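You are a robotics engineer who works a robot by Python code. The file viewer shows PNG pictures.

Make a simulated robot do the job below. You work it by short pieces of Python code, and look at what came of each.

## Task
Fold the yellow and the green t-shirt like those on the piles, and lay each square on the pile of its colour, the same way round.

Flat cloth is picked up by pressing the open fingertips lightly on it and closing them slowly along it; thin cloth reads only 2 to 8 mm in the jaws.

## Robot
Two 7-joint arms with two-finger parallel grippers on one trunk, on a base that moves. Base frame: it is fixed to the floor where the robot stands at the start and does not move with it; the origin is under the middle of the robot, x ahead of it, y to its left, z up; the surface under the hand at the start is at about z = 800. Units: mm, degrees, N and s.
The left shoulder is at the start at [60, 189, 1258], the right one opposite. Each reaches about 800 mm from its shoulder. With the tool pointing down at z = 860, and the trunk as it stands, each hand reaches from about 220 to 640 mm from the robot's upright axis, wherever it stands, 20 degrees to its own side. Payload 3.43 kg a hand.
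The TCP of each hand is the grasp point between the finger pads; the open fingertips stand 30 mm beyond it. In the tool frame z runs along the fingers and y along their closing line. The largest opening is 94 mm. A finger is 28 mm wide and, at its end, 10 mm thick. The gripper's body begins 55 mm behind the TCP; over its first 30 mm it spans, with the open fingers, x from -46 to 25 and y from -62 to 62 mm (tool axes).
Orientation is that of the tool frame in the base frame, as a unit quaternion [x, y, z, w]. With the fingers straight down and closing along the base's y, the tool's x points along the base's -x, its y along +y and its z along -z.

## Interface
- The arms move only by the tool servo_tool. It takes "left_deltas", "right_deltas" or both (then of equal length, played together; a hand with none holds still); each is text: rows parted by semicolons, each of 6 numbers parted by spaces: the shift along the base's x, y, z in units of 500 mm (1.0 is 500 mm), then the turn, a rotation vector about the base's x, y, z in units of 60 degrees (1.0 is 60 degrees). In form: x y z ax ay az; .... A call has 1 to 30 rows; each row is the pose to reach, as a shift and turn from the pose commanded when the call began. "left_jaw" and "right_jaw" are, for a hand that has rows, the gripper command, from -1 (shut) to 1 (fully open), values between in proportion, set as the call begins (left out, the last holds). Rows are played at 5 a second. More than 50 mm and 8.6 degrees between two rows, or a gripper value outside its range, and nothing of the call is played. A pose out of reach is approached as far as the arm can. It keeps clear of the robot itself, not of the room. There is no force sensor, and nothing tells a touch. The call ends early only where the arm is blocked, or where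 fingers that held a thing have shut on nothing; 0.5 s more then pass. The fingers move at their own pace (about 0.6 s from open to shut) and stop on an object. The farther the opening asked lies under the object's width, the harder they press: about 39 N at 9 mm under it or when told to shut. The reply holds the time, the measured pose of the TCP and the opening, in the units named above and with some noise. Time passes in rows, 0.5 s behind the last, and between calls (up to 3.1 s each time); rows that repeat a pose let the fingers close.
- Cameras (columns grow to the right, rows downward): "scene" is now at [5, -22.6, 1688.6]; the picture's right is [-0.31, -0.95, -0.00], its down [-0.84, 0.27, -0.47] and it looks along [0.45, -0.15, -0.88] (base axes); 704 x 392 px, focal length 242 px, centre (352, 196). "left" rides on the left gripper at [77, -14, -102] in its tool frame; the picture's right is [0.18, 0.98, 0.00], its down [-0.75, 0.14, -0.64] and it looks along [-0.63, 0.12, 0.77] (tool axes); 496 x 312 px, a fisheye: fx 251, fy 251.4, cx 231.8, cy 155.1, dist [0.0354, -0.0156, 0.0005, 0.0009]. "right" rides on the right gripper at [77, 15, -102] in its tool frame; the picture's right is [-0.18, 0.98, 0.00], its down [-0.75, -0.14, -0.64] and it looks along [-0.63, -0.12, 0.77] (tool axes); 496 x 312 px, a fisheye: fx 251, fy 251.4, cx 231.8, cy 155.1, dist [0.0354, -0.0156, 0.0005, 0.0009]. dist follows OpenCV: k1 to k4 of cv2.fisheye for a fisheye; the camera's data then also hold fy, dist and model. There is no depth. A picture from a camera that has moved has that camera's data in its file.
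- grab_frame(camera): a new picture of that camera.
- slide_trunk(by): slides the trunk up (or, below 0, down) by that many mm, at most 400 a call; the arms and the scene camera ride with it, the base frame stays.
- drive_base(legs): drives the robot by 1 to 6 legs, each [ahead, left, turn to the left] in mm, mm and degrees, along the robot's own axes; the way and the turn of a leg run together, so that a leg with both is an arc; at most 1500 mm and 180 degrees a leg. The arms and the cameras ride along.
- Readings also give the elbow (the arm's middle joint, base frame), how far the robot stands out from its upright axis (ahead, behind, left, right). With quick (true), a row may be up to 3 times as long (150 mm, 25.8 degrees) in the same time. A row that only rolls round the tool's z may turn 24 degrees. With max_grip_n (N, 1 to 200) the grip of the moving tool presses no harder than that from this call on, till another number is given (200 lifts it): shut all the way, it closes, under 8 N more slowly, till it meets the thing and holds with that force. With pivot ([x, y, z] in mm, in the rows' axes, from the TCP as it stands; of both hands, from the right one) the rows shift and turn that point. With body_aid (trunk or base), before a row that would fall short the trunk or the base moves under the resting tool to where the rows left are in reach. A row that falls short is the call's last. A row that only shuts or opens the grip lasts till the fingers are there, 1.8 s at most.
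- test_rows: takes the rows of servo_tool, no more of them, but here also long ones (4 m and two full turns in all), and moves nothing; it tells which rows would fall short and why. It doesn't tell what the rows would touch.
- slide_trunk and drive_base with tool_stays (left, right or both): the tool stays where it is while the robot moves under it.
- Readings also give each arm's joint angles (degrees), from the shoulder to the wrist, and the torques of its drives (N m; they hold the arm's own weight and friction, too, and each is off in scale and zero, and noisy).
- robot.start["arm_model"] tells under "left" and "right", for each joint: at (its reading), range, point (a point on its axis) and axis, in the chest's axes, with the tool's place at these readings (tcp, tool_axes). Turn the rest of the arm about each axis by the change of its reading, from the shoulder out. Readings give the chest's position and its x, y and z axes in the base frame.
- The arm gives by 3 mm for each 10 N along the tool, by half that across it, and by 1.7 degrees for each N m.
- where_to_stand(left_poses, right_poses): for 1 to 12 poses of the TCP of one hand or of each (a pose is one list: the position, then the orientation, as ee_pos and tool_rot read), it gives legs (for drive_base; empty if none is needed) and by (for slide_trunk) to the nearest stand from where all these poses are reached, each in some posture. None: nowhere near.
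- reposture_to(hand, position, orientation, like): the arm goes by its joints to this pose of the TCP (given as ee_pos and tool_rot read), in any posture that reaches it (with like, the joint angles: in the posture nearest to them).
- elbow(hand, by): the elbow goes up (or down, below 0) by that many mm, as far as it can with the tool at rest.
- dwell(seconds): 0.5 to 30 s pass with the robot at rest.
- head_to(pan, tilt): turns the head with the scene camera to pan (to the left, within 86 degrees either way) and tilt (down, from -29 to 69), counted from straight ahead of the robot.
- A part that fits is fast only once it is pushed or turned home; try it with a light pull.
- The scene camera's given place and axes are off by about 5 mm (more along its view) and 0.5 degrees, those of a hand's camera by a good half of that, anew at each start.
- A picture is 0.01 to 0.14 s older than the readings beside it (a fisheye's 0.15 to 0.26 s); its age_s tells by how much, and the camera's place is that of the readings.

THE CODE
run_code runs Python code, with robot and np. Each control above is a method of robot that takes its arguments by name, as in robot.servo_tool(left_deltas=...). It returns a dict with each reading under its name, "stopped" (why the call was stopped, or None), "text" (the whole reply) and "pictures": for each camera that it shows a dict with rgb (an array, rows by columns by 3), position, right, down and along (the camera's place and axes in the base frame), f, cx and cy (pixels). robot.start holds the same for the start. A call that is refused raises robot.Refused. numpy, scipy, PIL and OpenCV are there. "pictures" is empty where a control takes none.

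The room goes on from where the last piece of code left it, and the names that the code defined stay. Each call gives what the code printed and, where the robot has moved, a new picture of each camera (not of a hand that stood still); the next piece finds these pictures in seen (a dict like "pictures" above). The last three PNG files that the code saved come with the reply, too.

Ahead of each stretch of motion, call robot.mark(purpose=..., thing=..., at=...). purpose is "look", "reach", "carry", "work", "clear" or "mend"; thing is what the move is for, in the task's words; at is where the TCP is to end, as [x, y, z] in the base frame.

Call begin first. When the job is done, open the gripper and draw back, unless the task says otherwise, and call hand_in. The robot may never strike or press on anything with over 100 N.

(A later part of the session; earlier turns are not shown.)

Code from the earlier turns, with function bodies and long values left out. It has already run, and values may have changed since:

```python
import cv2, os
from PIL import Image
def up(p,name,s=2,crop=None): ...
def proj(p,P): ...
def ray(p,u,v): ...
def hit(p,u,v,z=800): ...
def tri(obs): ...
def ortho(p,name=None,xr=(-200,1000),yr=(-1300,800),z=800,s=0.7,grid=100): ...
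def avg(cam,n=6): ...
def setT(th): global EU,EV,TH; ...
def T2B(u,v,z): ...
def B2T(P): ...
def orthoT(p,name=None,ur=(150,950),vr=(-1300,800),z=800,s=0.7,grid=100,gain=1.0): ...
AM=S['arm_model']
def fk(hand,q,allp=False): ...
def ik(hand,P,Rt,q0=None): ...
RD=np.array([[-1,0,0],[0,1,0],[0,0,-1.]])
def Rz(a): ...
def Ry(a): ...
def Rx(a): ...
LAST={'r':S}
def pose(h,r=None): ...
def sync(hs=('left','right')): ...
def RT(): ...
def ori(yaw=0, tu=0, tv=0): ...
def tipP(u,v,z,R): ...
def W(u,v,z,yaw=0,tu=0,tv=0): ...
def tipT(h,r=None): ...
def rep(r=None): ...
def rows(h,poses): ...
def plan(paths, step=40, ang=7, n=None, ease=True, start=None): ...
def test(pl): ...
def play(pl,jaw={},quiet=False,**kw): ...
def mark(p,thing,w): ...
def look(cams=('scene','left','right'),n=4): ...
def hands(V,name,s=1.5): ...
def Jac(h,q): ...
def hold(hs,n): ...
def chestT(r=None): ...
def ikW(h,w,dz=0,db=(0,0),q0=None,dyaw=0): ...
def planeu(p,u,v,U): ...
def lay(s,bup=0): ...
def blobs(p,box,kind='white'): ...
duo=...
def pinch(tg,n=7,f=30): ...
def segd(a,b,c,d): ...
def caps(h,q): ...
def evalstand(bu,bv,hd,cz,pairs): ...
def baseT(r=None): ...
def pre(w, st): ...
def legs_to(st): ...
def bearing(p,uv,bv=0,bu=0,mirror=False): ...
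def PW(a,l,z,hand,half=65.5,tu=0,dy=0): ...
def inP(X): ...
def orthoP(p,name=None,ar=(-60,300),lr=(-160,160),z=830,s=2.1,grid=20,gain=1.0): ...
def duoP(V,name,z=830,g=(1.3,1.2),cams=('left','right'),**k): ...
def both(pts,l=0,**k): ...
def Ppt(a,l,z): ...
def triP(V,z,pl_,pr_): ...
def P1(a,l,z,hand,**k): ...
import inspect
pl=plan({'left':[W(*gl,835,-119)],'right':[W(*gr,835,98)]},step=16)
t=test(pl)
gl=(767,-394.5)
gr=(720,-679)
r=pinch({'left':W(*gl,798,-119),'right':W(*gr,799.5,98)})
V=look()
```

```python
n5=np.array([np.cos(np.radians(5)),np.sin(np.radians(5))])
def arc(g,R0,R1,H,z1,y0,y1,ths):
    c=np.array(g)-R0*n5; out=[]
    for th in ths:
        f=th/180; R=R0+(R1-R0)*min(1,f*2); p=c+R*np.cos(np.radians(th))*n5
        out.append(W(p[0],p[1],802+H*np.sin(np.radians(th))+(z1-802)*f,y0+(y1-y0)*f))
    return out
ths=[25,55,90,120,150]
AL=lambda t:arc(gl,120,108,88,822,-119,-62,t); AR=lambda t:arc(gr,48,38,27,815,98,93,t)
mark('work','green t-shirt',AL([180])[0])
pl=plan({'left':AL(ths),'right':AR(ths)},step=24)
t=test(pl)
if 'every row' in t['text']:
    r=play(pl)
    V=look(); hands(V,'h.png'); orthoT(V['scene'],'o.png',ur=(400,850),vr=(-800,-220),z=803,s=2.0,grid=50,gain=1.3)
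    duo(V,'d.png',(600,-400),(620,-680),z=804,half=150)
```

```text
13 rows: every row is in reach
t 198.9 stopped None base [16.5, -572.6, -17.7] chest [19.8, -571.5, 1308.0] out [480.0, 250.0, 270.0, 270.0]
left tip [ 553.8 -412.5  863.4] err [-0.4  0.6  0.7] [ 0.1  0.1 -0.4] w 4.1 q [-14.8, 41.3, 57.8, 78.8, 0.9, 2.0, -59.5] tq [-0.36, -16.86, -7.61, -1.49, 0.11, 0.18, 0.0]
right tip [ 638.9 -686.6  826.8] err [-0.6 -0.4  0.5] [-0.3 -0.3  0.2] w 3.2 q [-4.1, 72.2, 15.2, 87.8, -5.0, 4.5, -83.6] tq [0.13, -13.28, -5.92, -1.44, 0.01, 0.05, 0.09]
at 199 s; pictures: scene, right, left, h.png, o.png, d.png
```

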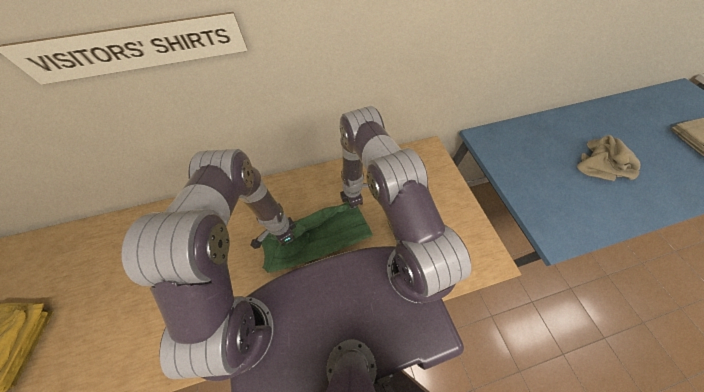

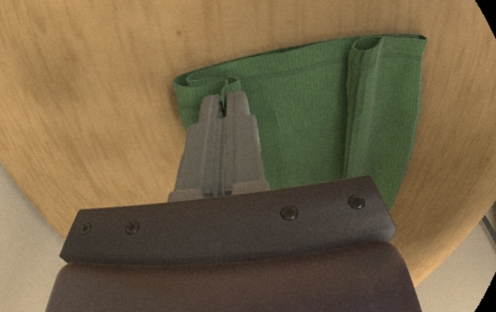

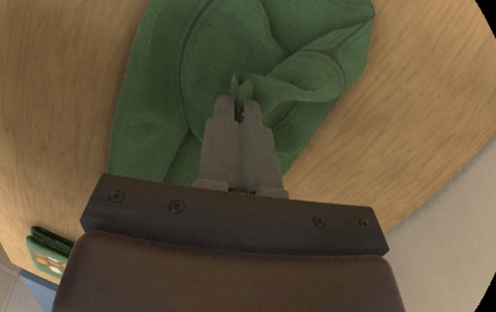

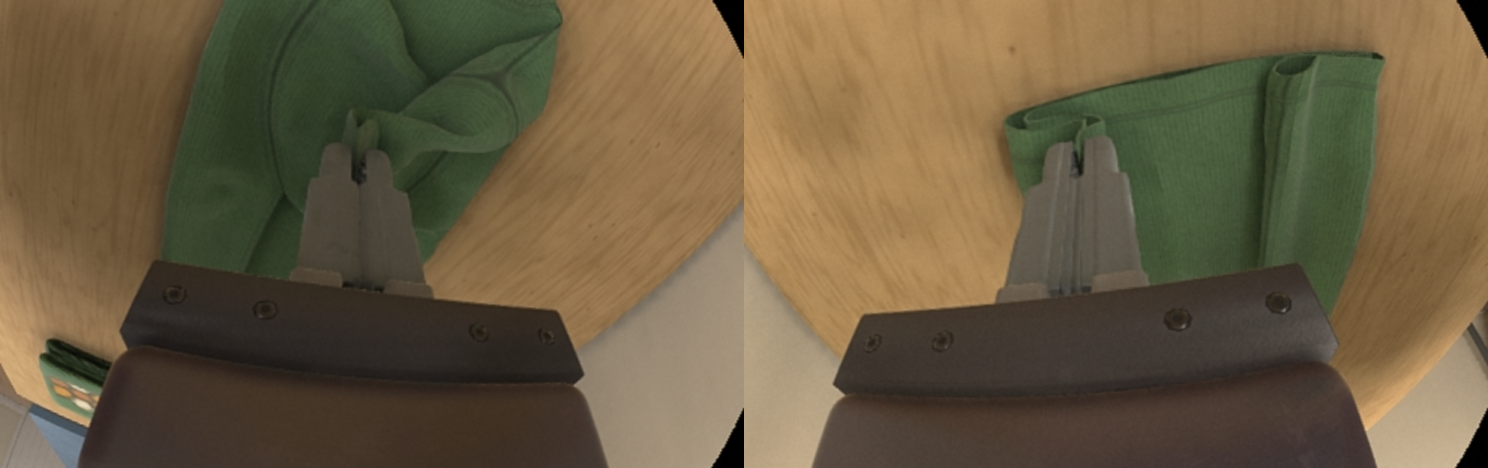

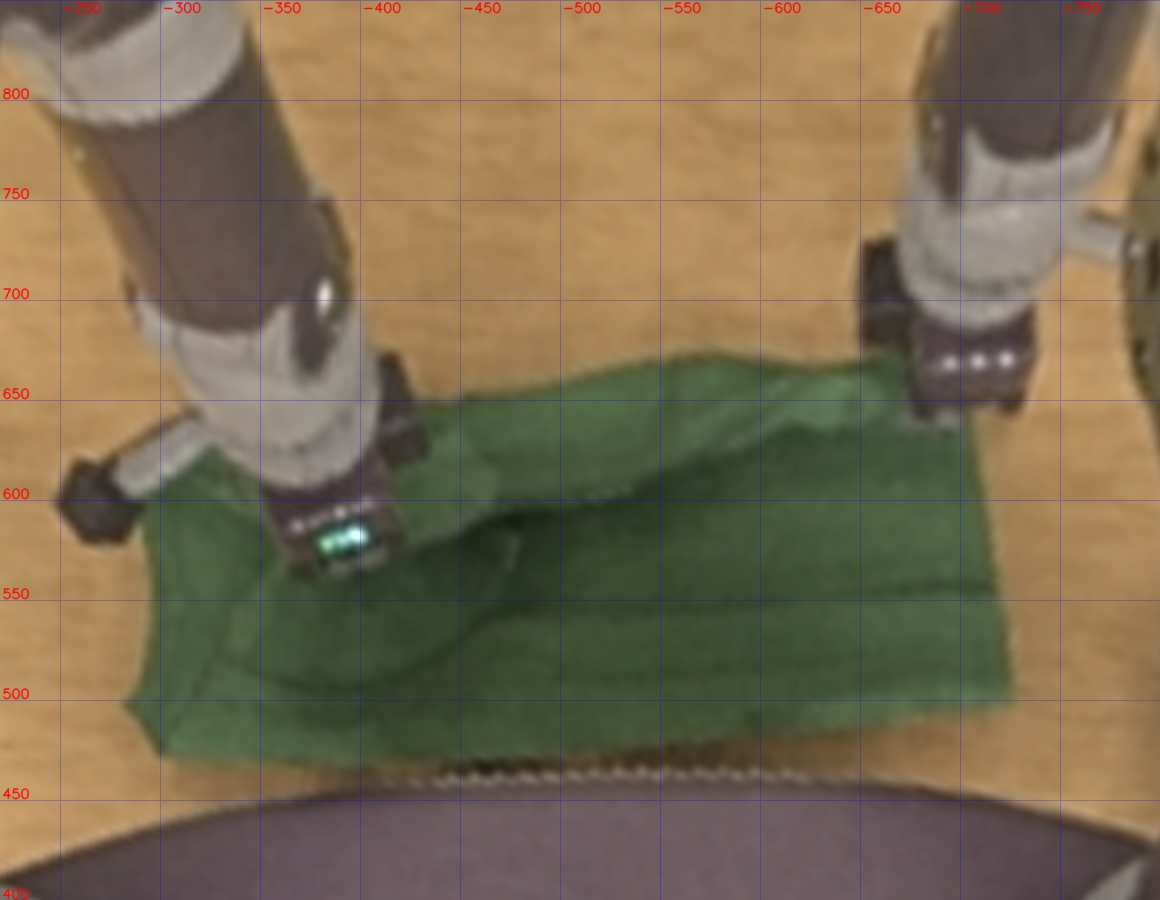

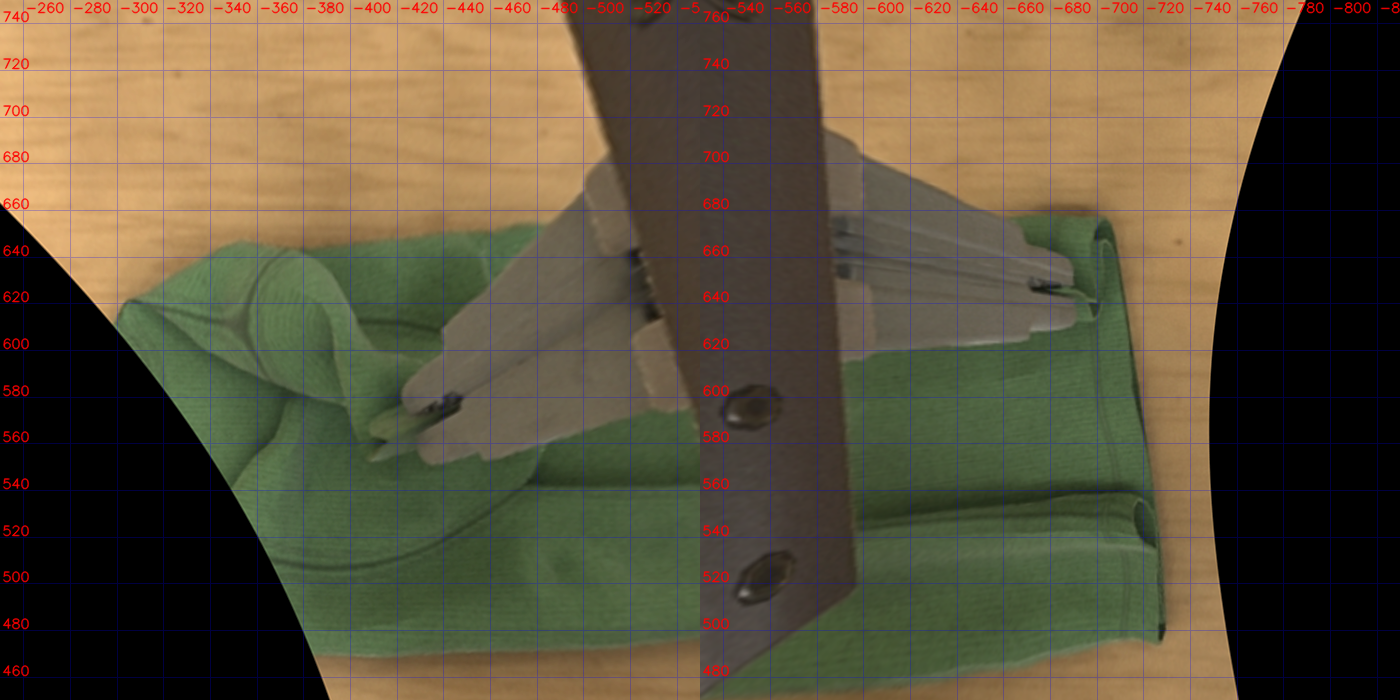

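```python
pl=plan({'left':[W(541,-413,845,-65),W(535,-413,826,-63)],'right':[W(635,-687,820,93),W(633,-688,815,93)]},step=14)
t=test(pl)
r=play(pl,quiet=True)
mark('clear','green t-shirt',W(478,-430,880,-63))
pl=plan({'left':[W(522,-417,823,-63),W(503,-424,821,-63),W(486,-430,823,-63),W(482,-430,885,-66)],
         'right':[W(620,-689,814,93),W(606,-690,813.5,93),W(594,-691,816,93),W(586,-692,880,93)]},step=11)
t=test(pl)
if 'every row' in t['text']:
    r=play(pl,jaw={'left':32,'right':32},max_grip_n=200)
    V=look(); hands(V,'h.png'); orthoT(V['scene'],'o.png',ur=(400,850),vr=(-800,-220),z=806,s=2.0,grid=50,gain=1.4)
    duo(V,'d.png',(560,-400),(590,-660),z=808,half=150)
```

```text
5 rows: every row is in reach
13 rows: every row is in reach
t 203.9 stopped None base [16.5, -572.6, -17.7] chest [19.2, -571.3, 1309.1] out [430.0, 250.0, 270.0, 270.0]
left tip [ 482.  -429.8  885.5] err [-0.1  0.4  0.5] [-0.3 -0.2 -0. ] w 32.1 q [-22.6, 30.0, 66.7, 89.9, -1.3, -7.1, -43.5] tq [-0.44, -14.11, -6.73, -0.22, -0.09, 0.21, 0.0]
right tip [ 586.6 -692.7  880.8] err [ 0.6 -0.5  0.8] [-0.3 -0.1  0.4] w 32.1 q [-3.9, 46.6, 42.5, 89.2, -12.2, 1.5, -75.8] tq [0.08, -10.37, -5.86, -0.72, 0.08, 0.14, 0.04]
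at 204 s; pictures: scene, right, left, h.png, o.png, d.png
```

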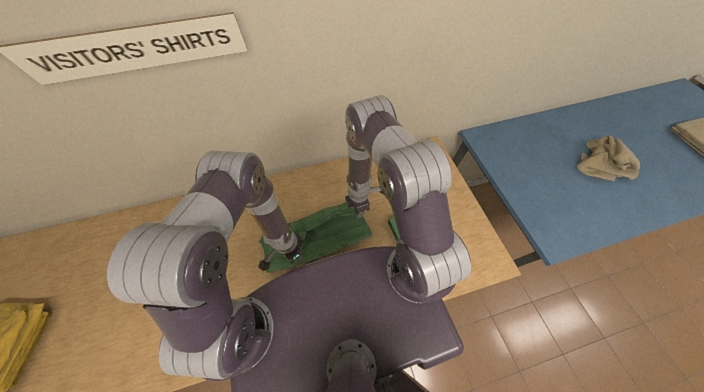

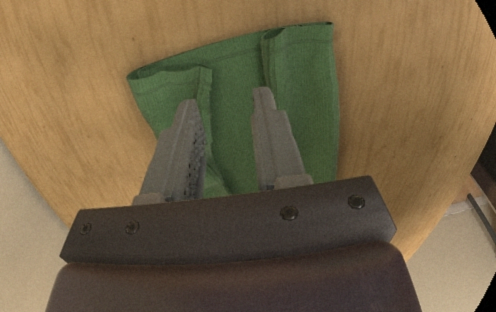

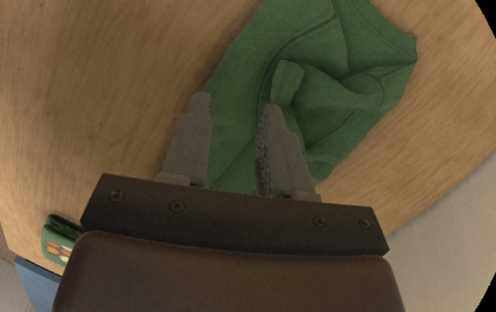

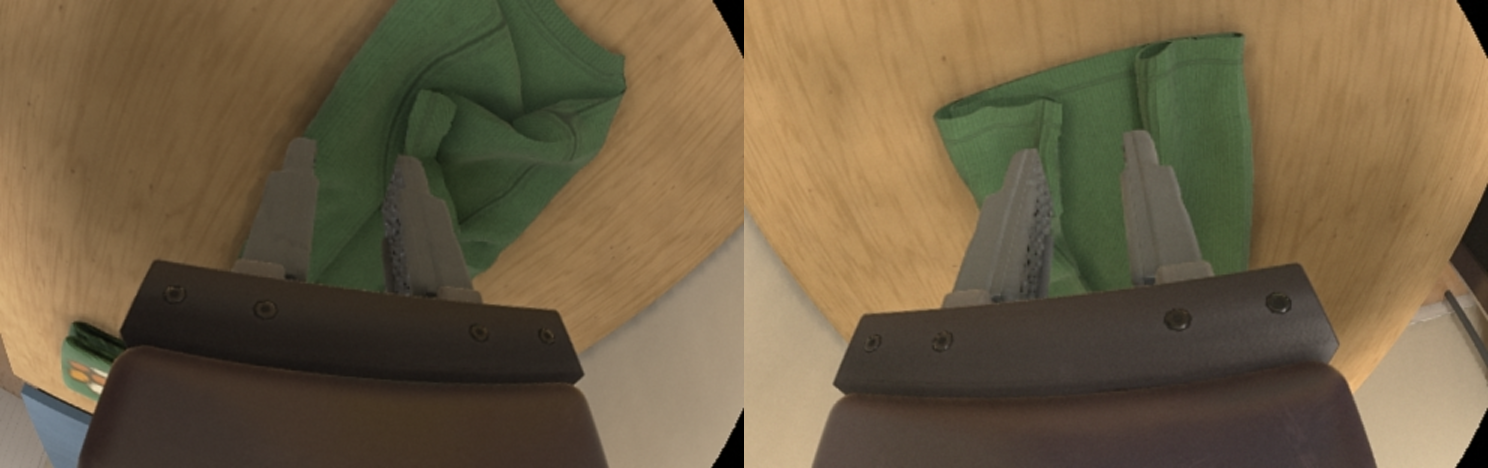

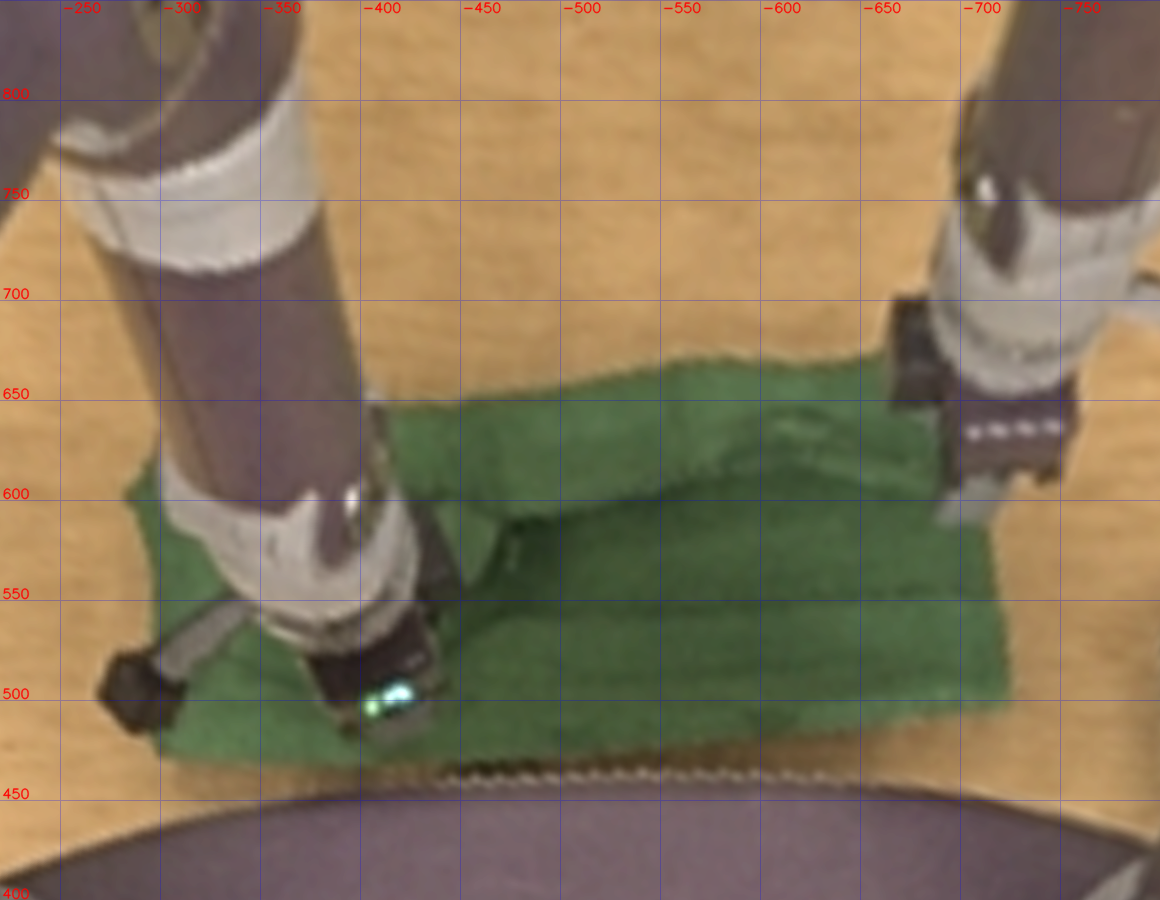

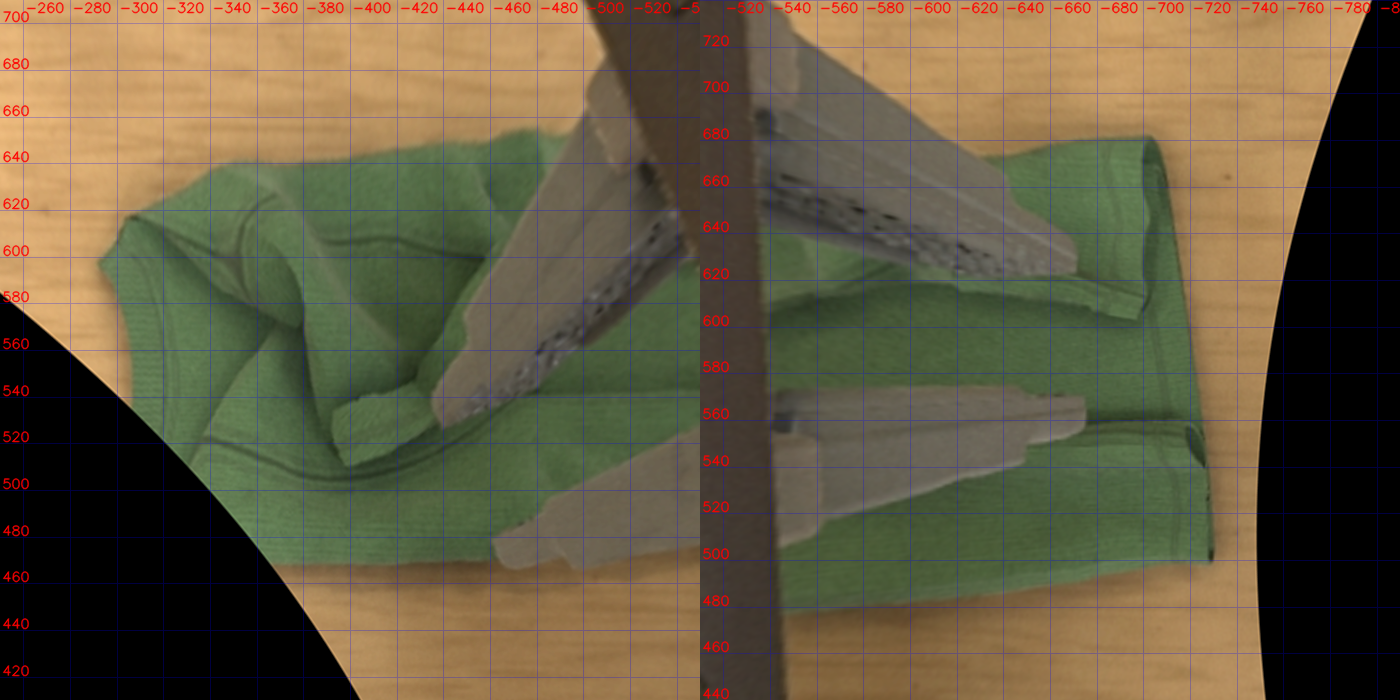

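```python
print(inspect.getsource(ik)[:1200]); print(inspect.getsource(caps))
PILE={'o':np.array([590.,-716.]),'ang':-85.}
prs=[(PW(a,0,z,'left',half=h),PW(a,0,z,'right',half=h)) for a,z,h in ((-29,800,72),(-215,960,72),(-375,825,72),(-430,825,72),(-400,803,62),(-400,1030,62))]
res=[]
for hd in (-55,-45,-35,-25):
    for bu in (130,170,205):
        for bv in (-400,-330,-260,-190):
            e,g,info=evalstand(bu,bv,hd,1305,prs); res.append((e,g,hd,bu,bv,info))
for x in sorted(res,key=lambda x:(x[0]>3,-x[1]))[:16]: print(x)
```

```text
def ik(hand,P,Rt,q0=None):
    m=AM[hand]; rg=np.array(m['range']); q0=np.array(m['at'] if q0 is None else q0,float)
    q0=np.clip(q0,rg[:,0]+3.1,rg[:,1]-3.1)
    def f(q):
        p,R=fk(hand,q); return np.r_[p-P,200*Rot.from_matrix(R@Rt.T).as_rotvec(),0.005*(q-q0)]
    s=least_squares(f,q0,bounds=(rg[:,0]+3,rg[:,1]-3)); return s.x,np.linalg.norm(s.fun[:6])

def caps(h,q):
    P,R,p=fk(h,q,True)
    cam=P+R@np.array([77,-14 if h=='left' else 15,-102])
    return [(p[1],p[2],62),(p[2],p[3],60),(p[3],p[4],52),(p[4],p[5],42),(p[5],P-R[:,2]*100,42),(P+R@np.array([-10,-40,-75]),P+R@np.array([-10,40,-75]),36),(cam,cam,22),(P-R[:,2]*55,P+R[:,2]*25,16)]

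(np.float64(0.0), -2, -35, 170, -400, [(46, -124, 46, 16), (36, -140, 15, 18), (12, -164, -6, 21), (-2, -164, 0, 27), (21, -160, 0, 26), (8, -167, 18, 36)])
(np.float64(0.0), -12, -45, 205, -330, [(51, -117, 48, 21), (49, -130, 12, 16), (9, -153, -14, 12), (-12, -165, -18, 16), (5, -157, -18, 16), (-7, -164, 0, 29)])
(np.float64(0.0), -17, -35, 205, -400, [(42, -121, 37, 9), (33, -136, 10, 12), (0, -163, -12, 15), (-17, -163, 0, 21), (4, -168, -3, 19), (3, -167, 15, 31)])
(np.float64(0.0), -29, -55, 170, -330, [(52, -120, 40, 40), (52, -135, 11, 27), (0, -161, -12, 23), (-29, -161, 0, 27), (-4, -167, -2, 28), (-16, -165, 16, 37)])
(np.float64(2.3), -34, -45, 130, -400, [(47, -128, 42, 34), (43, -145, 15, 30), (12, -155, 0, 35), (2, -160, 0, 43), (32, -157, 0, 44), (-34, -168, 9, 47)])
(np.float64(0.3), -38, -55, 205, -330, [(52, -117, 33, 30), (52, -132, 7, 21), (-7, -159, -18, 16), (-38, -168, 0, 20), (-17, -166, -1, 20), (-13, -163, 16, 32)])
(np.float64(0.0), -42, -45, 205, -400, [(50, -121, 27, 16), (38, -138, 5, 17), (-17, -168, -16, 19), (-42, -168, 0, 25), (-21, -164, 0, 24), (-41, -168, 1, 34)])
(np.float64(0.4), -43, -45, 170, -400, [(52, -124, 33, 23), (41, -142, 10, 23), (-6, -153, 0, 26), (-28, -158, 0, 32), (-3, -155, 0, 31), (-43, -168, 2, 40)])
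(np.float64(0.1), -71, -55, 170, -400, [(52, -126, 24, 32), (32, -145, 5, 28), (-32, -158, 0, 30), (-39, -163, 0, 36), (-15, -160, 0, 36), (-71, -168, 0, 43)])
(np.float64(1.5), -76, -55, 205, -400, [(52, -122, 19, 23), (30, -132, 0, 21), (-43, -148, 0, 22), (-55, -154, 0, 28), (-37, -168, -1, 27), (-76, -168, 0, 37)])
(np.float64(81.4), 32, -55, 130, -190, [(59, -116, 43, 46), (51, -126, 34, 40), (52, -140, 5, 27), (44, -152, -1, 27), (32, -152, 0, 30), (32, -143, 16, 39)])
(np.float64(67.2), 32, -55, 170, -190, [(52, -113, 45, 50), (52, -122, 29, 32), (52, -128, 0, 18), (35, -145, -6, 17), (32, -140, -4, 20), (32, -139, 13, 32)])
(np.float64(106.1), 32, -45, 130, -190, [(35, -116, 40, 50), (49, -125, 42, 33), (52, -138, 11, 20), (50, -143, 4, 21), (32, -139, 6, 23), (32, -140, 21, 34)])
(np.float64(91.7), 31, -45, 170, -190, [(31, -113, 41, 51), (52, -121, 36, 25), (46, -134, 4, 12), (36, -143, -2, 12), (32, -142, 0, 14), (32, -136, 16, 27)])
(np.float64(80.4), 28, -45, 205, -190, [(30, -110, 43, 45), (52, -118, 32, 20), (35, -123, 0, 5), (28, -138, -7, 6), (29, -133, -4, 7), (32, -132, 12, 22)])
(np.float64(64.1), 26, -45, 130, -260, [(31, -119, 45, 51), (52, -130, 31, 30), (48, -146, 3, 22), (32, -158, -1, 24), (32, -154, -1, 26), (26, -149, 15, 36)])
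at 204 s; pictures: none, as the robot has not moved
```

```python
res=[]
for hd in (-45,-40,-35,-30,-25):
    for bu in (150,175,200):
        for bv in (-400,-370,-340,-310):
            e,g,info=evalstand(bu,bv,hd,1300,prs); res.append((float(e),g,hd,bu,bv,info))
for x in sorted(res,key=lambda x:(x[0]>3,-x[1]))[:14]: print(x)
print()
for x in res:
    if x[2]==-35: print(x)
print(AM['left']['range'])
```

```text
(0.0, -4, -30, 200, -400, [(44, -121, 45, 7), (30, -136, 14, 11), (5, -161, -9, 13), (-4, -161, 0, 20), (14, -167, -2, 18), (9, -164, 16, 31)])
(0.0, -5, -35, 175, -400, [(47, -124, 44, 15), (37, -139, 15, 18), (10, -164, -7, 20), (-5, -164, 0, 26), (16, -160, 0, 25), (7, -167, 18, 36)])
(0.0, -7, -40, 175, -370, [(48, -122, 47, 20), (43, -136, 15, 19), (12, -161, -8, 19), (-7, -160, 0, 24), (15, -167, -2, 24), (8, -164, 16, 35)])
(0.0, -7, -35, 200, -370, [(47, -119, 49, 12), (37, -133, 14, 13), (8, -157, -10, 12), (-7, -168, -14, 18), (7, -161, -14, 16), (-3, -160, 5, 30)])
(1.3, -9, -45, 175, -340, [(48, -120, 51, 27), (49, -134, 14, 22), (14, -157, -10, 19), (-9, -168, -14, 23), (11, -161, -14, 23), (-8, -160, 5, 34)])
(0.0, -12, -45, 150, -370, [(47, -124, 46, 30), (47, -140, 15, 26), (12, -164, -6, 27), (-12, -164, 0, 32), (14, -160, 0, 32), (-4, -167, 18, 41)])
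(0.0, -15, -45, 200, -340, [(52, -118, 43, 21), (49, -131, 12, 17), (8, -156, -13, 14), (-15, -167, -17, 18), (3, -160, -17, 18), (-8, -157, 2, 31)])
(0.0, -15, -35, 200, -400, [(43, -121, 37, 10), (35, -137, 11, 14), (1, -163, -11, 16), (-15, -163, 0, 22), (5, -168, -3, 20), (3, -167, 15, 33)])
(0.0, -16, -40, 200, -370, [(52, -119, 40, 15), (42, -134, 12, 15), (4, -159, -12, 15), (-16, -160, 0, 20), (5, -165, -2, 19), (7, -163, 16, 31)])
(0.0, -22, -45, 175, -370, [(51, -122, 39, 24), (46, -137, 12, 22), (4, -163, -10, 21), (-22, -163, 0, 27), (1, -168, -3, 26), (-9, -167, 15, 37)])
(0.7, -25, -40, 150, -400, [(48, -126, 43, 24), (41, -142, 15, 24), (12, -168, -5, 27), (-8, -167, 0, 34), (17, -163, 0, 33), (-25, -168, 8, 42)])
(0.2, -26, -40, 175, -400, [(51, -124, 37, 18), (40, -140, 12, 20), (2, -166, -9, 22), (-20, -167, 0, 29), (3, -162, 0, 28), (-26, -168, 4, 38)])
(0.0, -30, -45, 200, -370, [(52, -119, 34, 19), (44, -135, 9, 18), (-3, -162, -14, 17), (-30, -163, 0, 22), (-9, -168, -2, 21), (-6, -166, 16, 33)])
(0.1, -30, -40, 200, -400, [(45, -121, 32, 13), (38, -138, 9, 16), (-5, -165, -13, 18), (-30, -166, 0, 24), (-8, -162, 0, 22), (-25, -168, 5, 34)])

(3.1, 6, -35, 150, -400, [(42, -126, 51, 20), (37, -141, 17, 22), (18, -165, -4, 25), (6, -165, 0, 31), (29, -160, 0, 30), (7, -168, 18, 40)])
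(17.7, 3, -35, 150, -370, [(41, -124, 51, 22), (41, -138, 21, 21), (24, -161, -2, 21), (11, -168, -4, 27), (29, -164, -5, 26), (3, -162, 12, 37)])
(33.5, 14, -35, 150, -340, [(36, -122, 50, 24), (44, -135, 24, 21), (31, -144, 0, 19), (18, -165, -3, 23), (32, -159, -3, 23), (14, -157, 14, 34)])
(50.1, 21, -35, 150, -310, [(29, -120, 48, 27), (46, -132, 28, 20), (33, -147, 1, 16), (23, -160, -3, 20), (32, -154, -2, 20), (21, -152, 14, 32)])
(0.0, -5, -35, 175, -400, [(47, -124, 44, 15), (37, -139, 15, 18), (10, -164, -7, 20), (-5, -164, 0, 26), (16, -160, 0, 25), (7, -167, 18, 36)])
(7.8, -2, -35, 175, -370, [(45, -122, 51, 17), (39, -136, 17, 17), (15, -159, -7, 17), (1, -168, -10, 22), (16, -162, -11, 21), (-2, -161, 8, 33)])
(23.5, 8, -35, 175, -340, [(41, -120, 51, 19), (42, -133, 21, 16), (21, -154, -5, 14), (8, -163, -9, 19), (21, -157, -9, 18), (10, -156, 9, 31)])
(40.3, 15, -35, 175, -310, [(35, -118, 49, 22), (44, -130, 24, 16), (25, -150, -2, 11), (15, -157, -7, 15), (24, -152, -7, 15), (19, -151, 11, 29)])
(0.0, -15, -35, 200, -400, [(43, -121, 37, 10), (35, -137, 11, 14), (1, -163, -11, 16), (-15, -163, 0, 22), (5, -168, -3, 20), (3, -167, 15, 33)])
(0.0, -7, -35, 200, -370, [(47, -119, 49, 12), (37, -133, 14, 13), (8, -157, -10, 12), (-7, -168, -14, 18), (7, -161, -14, 16), (-3, -160, 5, 30)])
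(14.3, 0, -35, 200, -340, [(46, -118, 51, 14), (40, -130, 17, 12), (12, -151, -9, 9), (0, -162, -14, 14), (11, -155, -13, 13), (8, -154, 5, 27)])
(31.2, 6, -35, 200, -310, [(39, -116, 51, 17), (41, -127, 21, 12), (16, -147, -6, 7), (6, -156, -12, 11), (15, -149, -11, 10), (18, -148, 7, 25)])
[[-129.0, 129.0], [-18.0, 155.0], [-26.0, 95.0], [2.0, 147.0], [-164.0, 164.0], [-115.0, 55.0], [-172.0, 172.0]]
at 204 s; pictures: none, as the robot has not moved
```

```python
P=lambda L:[(PW(a,0,z,'left',half=h),PW(a,0,z,'right',half=h)) for a,z,h in L]
A_=P(((-29,800,72),(-29,880,72),(-120,930,72),(-215,960,72),(-300,930,72),(-375,830,72)))
B_=P(((-215,960,72),(-300,930,72),(-375,825,72),(-430,825,72),(-400,803,62),(-400,1030,62)))
for st in ((175,-450,-25),(175,-450,-30),(185,-430,-30),(160,-480,-25),(170,-420,-30)): print(st,evalstand(*st,1305,A_))
for st in ((150,-210,-25),(150,-210,-30),(150,-250,-30),(170,-240,-30),(130,-240,-25),(130,-270,-30)): print(st,evalstand(*st,1305,B_))
```

```text
(175, -450, -25) (np.float64(0.3), 14, [(32, -127, 43, 6), (32, -127, 39, 8), (23, -134, 25, 10), (24, -144, 16, 15), (16, -156, 6, 18), (14, -168, -1, 22)])
(175, -450, -30) (np.float64(0.0), 9, [(33, -127, 36, 9), (35, -127, 34, 11), (32, -135, 22, 12), (28, -145, 13, 17), (16, -156, 3, 20), (9, -160, 0, 24)])
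(185, -430, -30) (np.float64(0.0), 6, [(37, -125, 39, 8), (37, -125, 36, 10), (30, -132, 23, 10), (29, -141, 13, 14), (19, -152, 3, 17), (6, -167, -7, 20)])
(160, -480, -25) (np.float64(0.0), 17, [(27, -131, 38, 8), (28, -131, 36, 10), (24, -139, 24, 13), (23, -149, 16, 19), (17, -161, 7, 23), (17, -166, 0, 29)])
(170, -420, -30) (np.float64(0.0), 13, [(41, -125, 48, 11), (42, -125, 41, 13), (33, -132, 26, 13), (31, -141, 16, 16), (21, -152, 5, 18), (13, -166, -4, 21)])
(150, -210, -25) (np.float64(4.0), 10, [(42, -124, 51, 17), (31, -130, 34, 11), (15, -136, 19, 5), (17, -142, 11, 7), (10, -137, 13, 7), (32, -138, 27, 22)])
(150, -210, -30) (np.float64(0.0), 22, [(46, -124, 49, 20), (36, -130, 31, 14), (24, -136, 17, 8), (29, -142, 10, 10), (22, -138, 12, 11), (32, -138, 26, 25)])
(150, -250, -30) (np.float64(0.0), 29, [(47, -127, 41, 18), (33, -133, 26, 14), (29, -141, 12, 10), (32, -147, 6, 12), (30, -142, 7, 13), (32, -143, 22, 26)])
(170, -240, -30) (np.float64(0.0), 21, [(47, -124, 40, 15), (30, -131, 24, 10), (24, -138, 10, 6), (24, -144, 4, 8), (21, -139, 5, 8), (32, -140, 21, 23)])
(130, -240, -25) (np.float64(0.0), 19, [(41, -128, 51, 19), (31, -134, 33, 14), (19, -141, 19, 10), (25, -147, 13, 12), (19, -142, 14, 13), (31, -143, 28, 27)])
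(130, -270, -30) (np.float64(0.0), 32, [(46, -130, 41, 21), (34, -137, 27, 18), (34, -145, 13, 15), (40, -151, 8, 18), (32, -147, 9, 18), (32, -147, 24, 30)])
at 204 s; pictures: none, as the robot has not moved
```

```python
mark('work','green t-shirt',W(488,-424,816,-66))
pl=plan({'left':[W(555,-400,872,-68),W(606,-384,845,-70),W(600,-388,817,-70),W(560,-401,815,-70),W(520,-414,815,-70),W(492,-423,817,-70),W(490,-428,885,-80)]},step=22)
t=test(pl)
if 'every row' in t['text']:
    r=play(pl,jaw={'left':0})
    V=look(); hands(V,'h.png'); orthoT(V['scene'],'o.png',ur=(400,850),vr=(-800,-220),z=806,s=2.0,grid=50,gain=1.4)
    duo(V,'d.png',(560,-400),(590,-660),z=808,half=150)
```

```text
18 rows: every row is in reach
t 207.9 stopped None base [16.5, -572.6, -17.7] chest [19.4, -571.3, 1309.3] out [430.0, 250.0, 270.0, 270.0]
left tip [ 489.6 -427.7  885.2] err [-0.5  0.3  0.2] [ 0.  -0.2 -0.3] w 0.0 q [-21.8, 41.0, 49.7, 100.7, 0.4, -11.6, -60.2] tq [-0.28, -14.64, -6.66, -0.4, -0.13, 0.17, 0.02]
right tip [ 586.6 -692.5  880.6] err [ 0.6 -0.4  0.6] [-0.3  0.   0.4] w 32.1 q [-3.9, 46.8, 42.3, 89.3, -12.1, 1.5, -75.9] tq [0.39, -11.29, -5.45, -1.14, -0.05, 0.07, 0.06]
at 208 s; pictures: scene, left, h.png, o.png, d.png
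```

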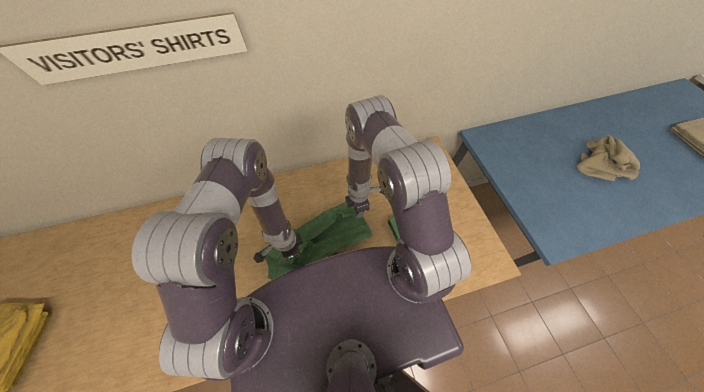

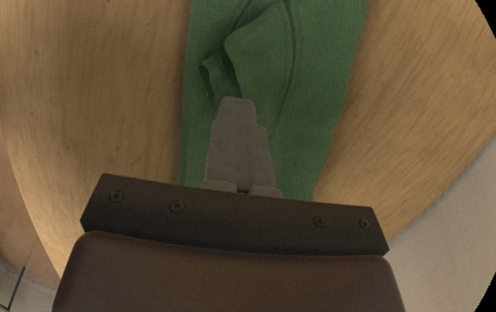

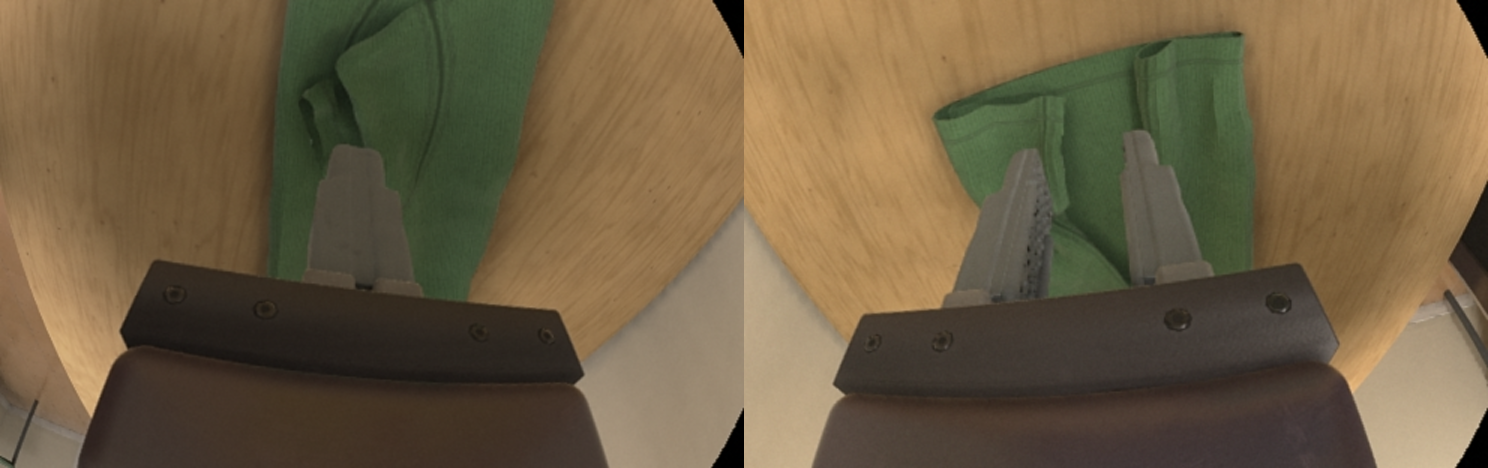

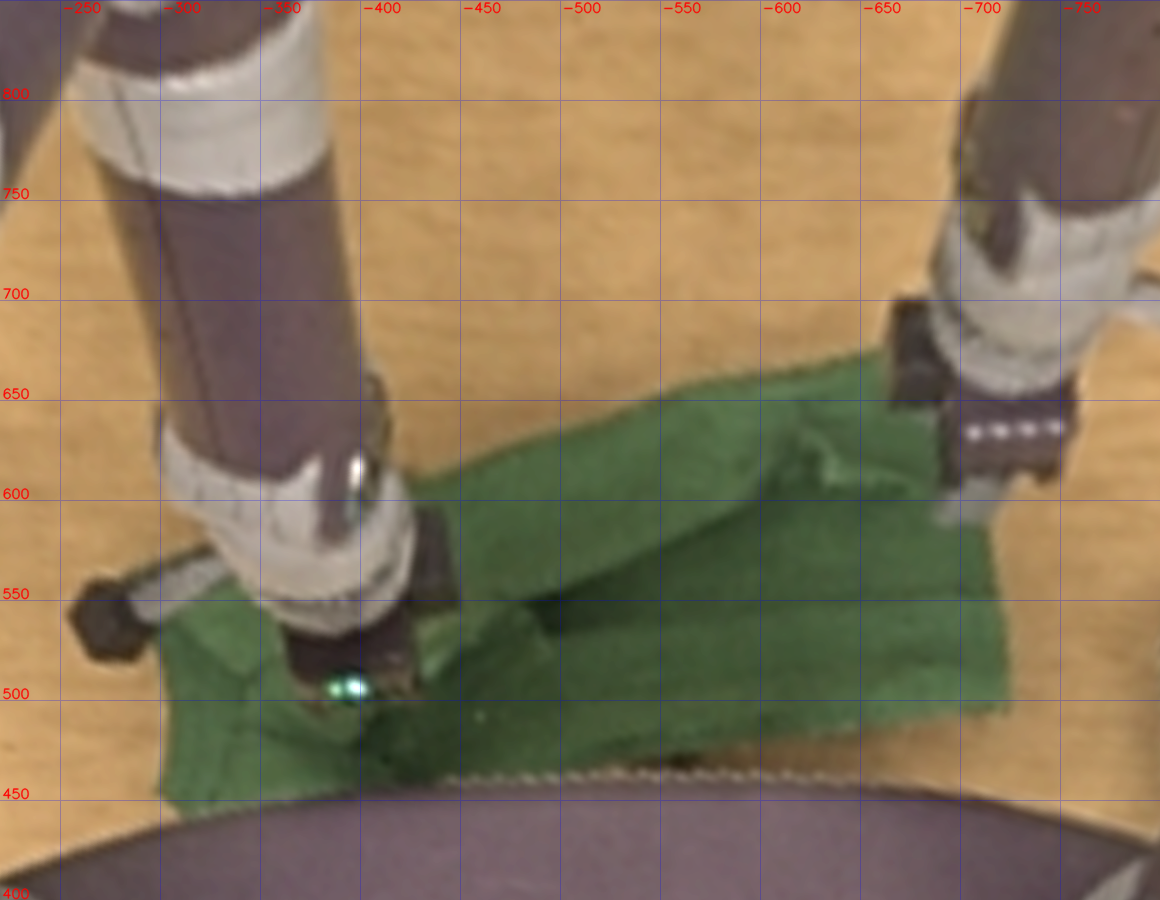

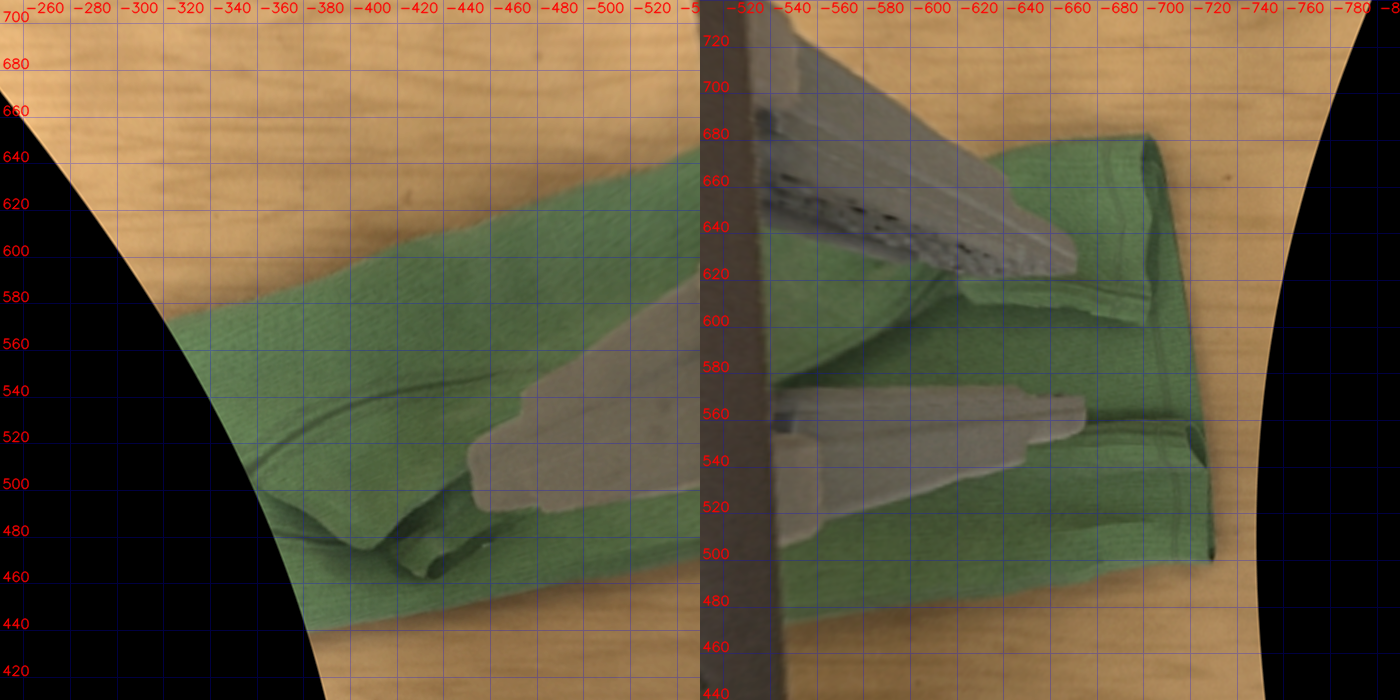

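```python
V=look(n=8)
a=cv2.resize(V['left']['rgb'][0:200,130:400],None,fx=4.5,fy=4.5,interpolation=cv2.INTER_CUBIC)
Image.fromarray(np.clip(a*2.2,0,255).astype(np.uint8)).save('z.png')
im=orthoT(V['scene'],None,ur=(400,720),vr=(-760,-250),z=808,s=2.7,grid=0)
g=im.astype(float); g=np.clip((g-20)*2.8,0,255).astype(np.uint8); Image.fromarray(g).save('o.png')
```

```text
at 208 s; pictures: z.png, o.png
```

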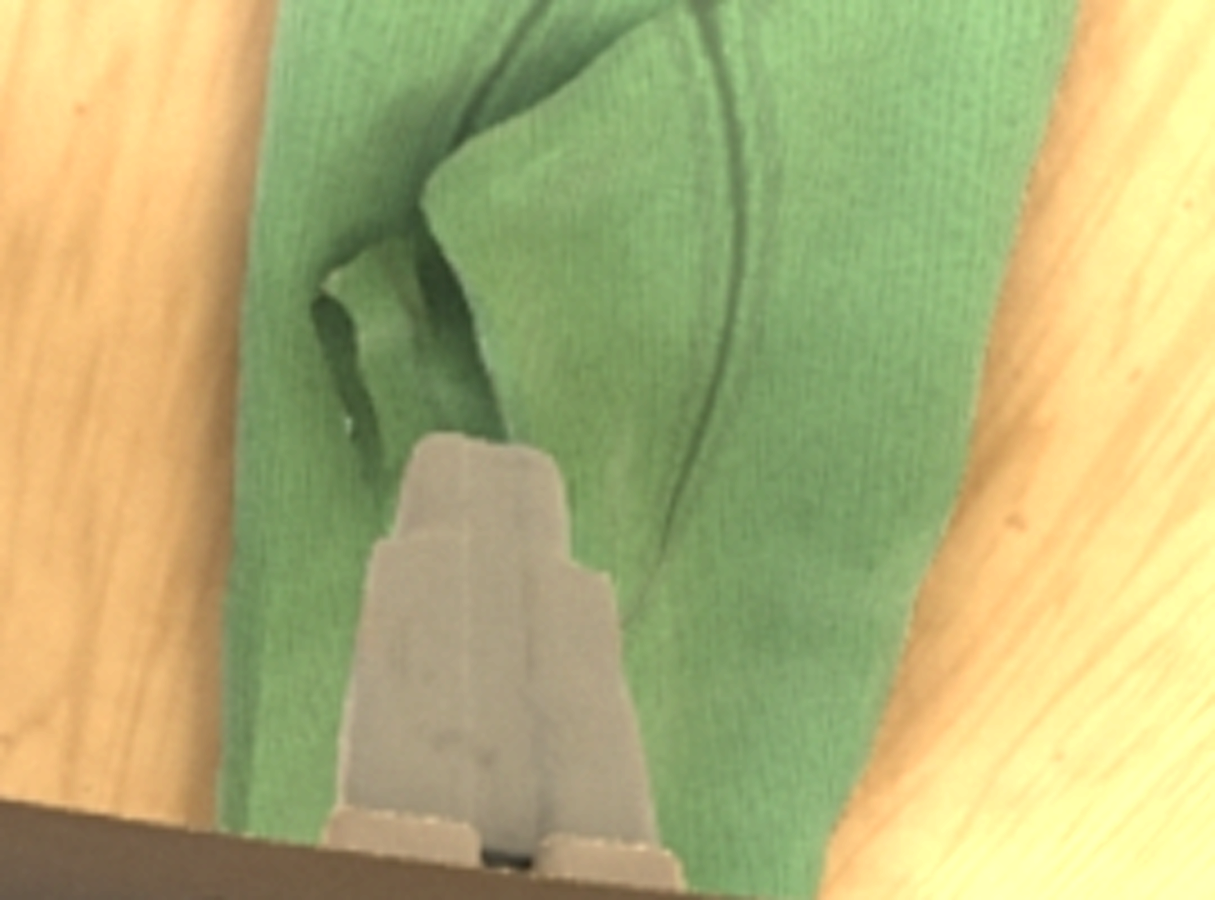

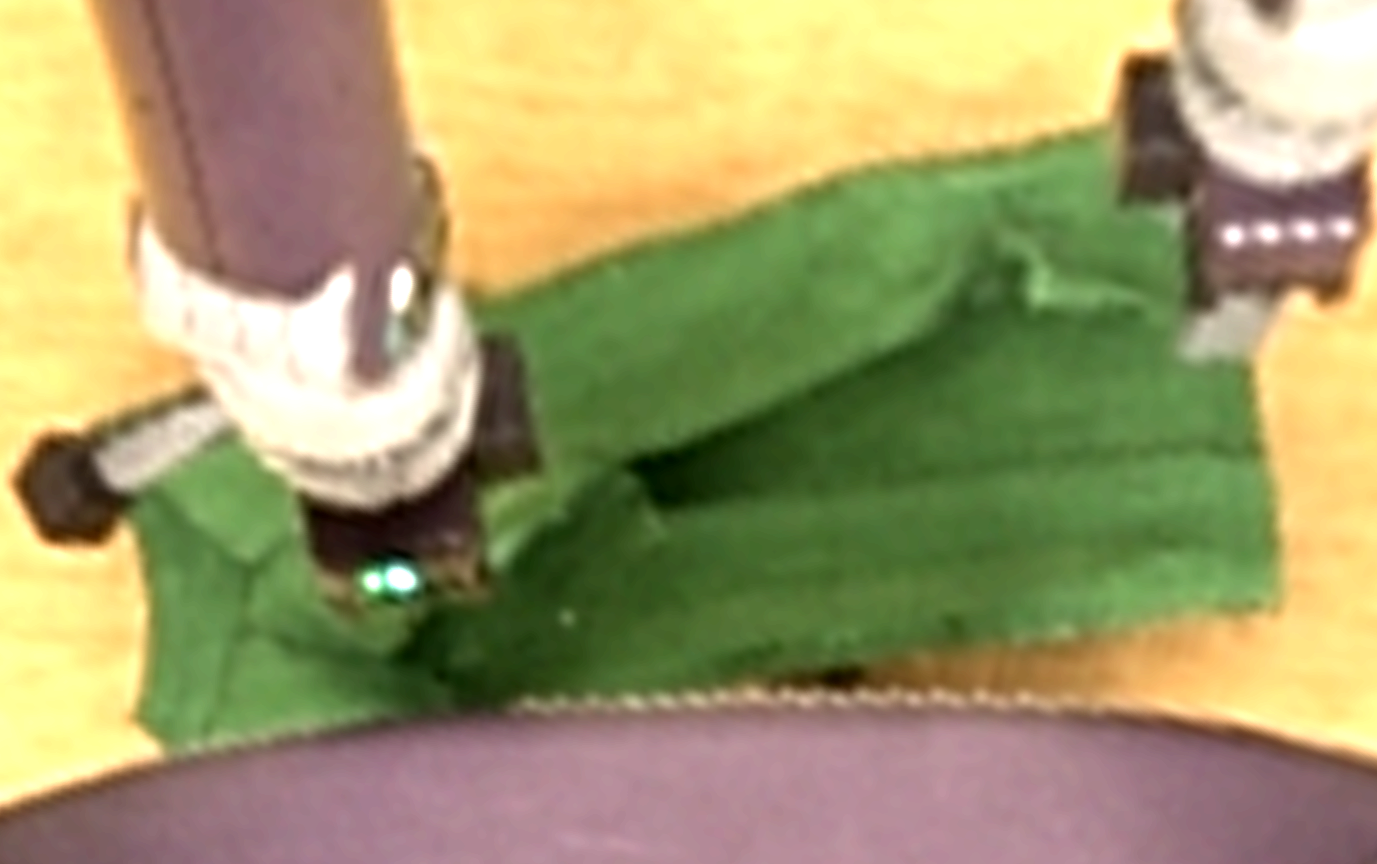

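```python
def WS(u,v,z,yaw,tu=0,tv=0,ang=12): return tipP(u,v,z,RT()@Rz(ang)@Rx(tv)@Ry(-tu)@Rz(yaw)@RD)
PILE={'o':np.array([590.,-716.]),'ang':-78.5}
A_=P(((-29,800,72),(-29,880,72),(-120,930,72),(-215,960,72),(-300,930,72)))
for st in ((150,-470,-24),(150,-450,-28),(130,-450,-25),(160,-430,-30),(130,-470,-20)):
    print(st,'fold',evalstand(*st,1305,A_))
    for tl,tr in ((-15,0),(-20,5),(-25,0),(-15,10)):
        M=[(WS(550,-400,z,-180,tl),WS(468,-433,z,0,tr)) for z in (880,808)]+[(WS(610,-387,808,-180,tl),WS(468,-433,806,0,tr))]
        print('   ',tl,tr,evalstand(*st,1305,M))
```

```text
(150, -470, -24) fold (np.float64(0.0), 20, [(40, -125, 42, 10), (41, -125, 38, 11), (32, -131, 24, 11), (31, -141, 14, 15), (20, -152, 3, 17)])
    -15 0 (np.float64(0.0), 23, [(23, -168, 26, 16), (23, -168, 26, 14), (46, -167, 35, 14)])
    -20 5 (np.float64(0.0), 37, [(37, -168, 36, 9), (39, -168, 36, 8), (45, -168, 45, 8)])
    -25 0 (np.float64(0.7), 26, [(27, -168, 46, 16), (26, -168, 46, 14), (42, -168, 51, 14)])
    -15 10 (np.float64(0.0), 22, [(22, -168, 26, -5), (29, -168, 26, -5), (30, -167, 35, -5)])
(150, -450, -28) fold (np.float64(0.0), 24, [(46, -123, 42, 13), (47, -123, 38, 14), (39, -129, 24, 13), (36, -139, 14, 16), (24, -149, 2, 17)])
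    -15 0 (np.float64(0.0), 23, [(23, -168, 24, 16), (23, -168, 24, 14), (51, -167, 33, 14)])
    -20 5 (np.float64(0.0), 41, [(41, -168, 34, 9), (41, -168, 34, 7), (48, -167, 43, 7)])
    -25 0 (np.float64(0.0), 35, [(35, -168, 43, 16), (36, -168, 43, 14), (47, -168, 51, 14)])
    -15 10 (np.float64(0.0), 26, [(26, -168, 24, -4), (34, -168, 24, -5), (35, -167, 33, -5)])
(130, -450, -25) fold (np.float64(6.9), 21, [(41, -125, 51, 15), (46, -125, 46, 16), (38, -131, 28, 15), (34, -140, 17, 17), (21, -150, 6, 19)])
    -15 0 (np.float64(0.0), 23, [(23, -168, 24, 18), (23, -168, 24, 16), (53, -166, 34, 16)])
    -20 5 (np.float64(0.0), 41, [(41, -168, 33, 10), (41, -168, 33, 8), (52, -167, 44, 8)])
    -25 0 (np.float64(0.0), 38, [(38, -168, 43, 18), (40, -168, 43, 16), (46, -168, 51, 16)])
    -15 10 (np.float64(0.0), 29, [(29, -168, 24, -3), (36, -168, 24, -4), (40, -166, 34, -4)])
(160, -430, -30) fold (np.float64(0.0), 25, [(49, -121, 42, 13), (50, -121, 38, 14), (40, -127, 23, 13), (38, -136, 13, 14), (25, -142, 0, 14)])
    -15 0 (np.float64(0.0), 23, [(23, -168, 22, 13), (23, -168, 22, 12), (52, -166, 31, 12)])
    -20 5 (np.float64(0.0), 41, [(41, -168, 31, 7), (41, -168, 31, 5), (52, -167, 40, 5)])
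    -25 0 (np.float64(0.0), 40, [(40, -168, 40, 13), (40, -168, 40, 12), (50, -167, 49, 12)])
    -15 10 (np.float64(0.0), 30, [(30, -168, 22, -6), (36, -168, 22, -7), (39, -166, 31, -7)])
(130, -470, -20) fold (np.float64(9.3), 17, [(38, -126, 51, 11), (41, -126, 47, 12), (30, -133, 29, 12), (27, -142, 19, 16), (17, -152, 8, 18)])
    -15 0 (np.float64(0.0), 23, [(23, -168, 26, 17), (23, -168, 26, 16), (43, -167, 36, 16)])
    -20 5 (np.float64(0.0), 36, [(36, -168, 35, 10), (40, -168, 35, 8), (43, -167, 46, 8)])
    -25 0 (np.float64(0.0), 29, [(29, -168, 45, 17), (30, -168, 45, 16), (36, -168, 51, 16)])
    -15 10 (np.float64(0.0), 23, [(23, -168, 26, -4), (28, -168, 26, -5), (33, -167, 36, -5)])
at 208 s; pictures: none, as the robot has not moved
```

```python
mark('mend','green t-shirt',W(468,-433,806))
r=robot.drive_base(legs=legs_to((158,-430,-30))); LAST['r']=r; sync(); rep(); print(baseT())
V=look(['scene'],n=8); orthoT(V['scene'],'o.png',ur=(380,750),vr=(-780,-240),z=808,s=2.4,grid=50,gain=1.5)
```

```text
t 209.9 stopped None base [8.7, -457.2, -48.9] chest [10.5, -459.1, 1309.4] out [430.0, 260.0, 270.0, 270.0]
left tip [ 458.4 -486.8  885.1] err [0. 0. 0.] [0. 0. 0.] w 0.0 q [-21.8, 41.1, 49.6, 100.6, 0.4, -11.4, -60.2] tq [-0.69, -15.94, -5.91, 0.05, 0.03, -0.06, 0.0]
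right tip [ 403.9 -762.9  880.3] err [0. 0. 0.] [0. 0. 0.] w 32.1 q [-3.9, 46.9, 42.3, 89.3, -12.1, 1.5, -75.9] tq [0.35, -11.21, -5.61, -1.1, -0.09, 0.0, 0.08]
(np.float64(158.57390530994633), np.float64(-428.9077366459507), np.float64(-29.7))
at 210 s; pictures: scene, right, left, o.png
```

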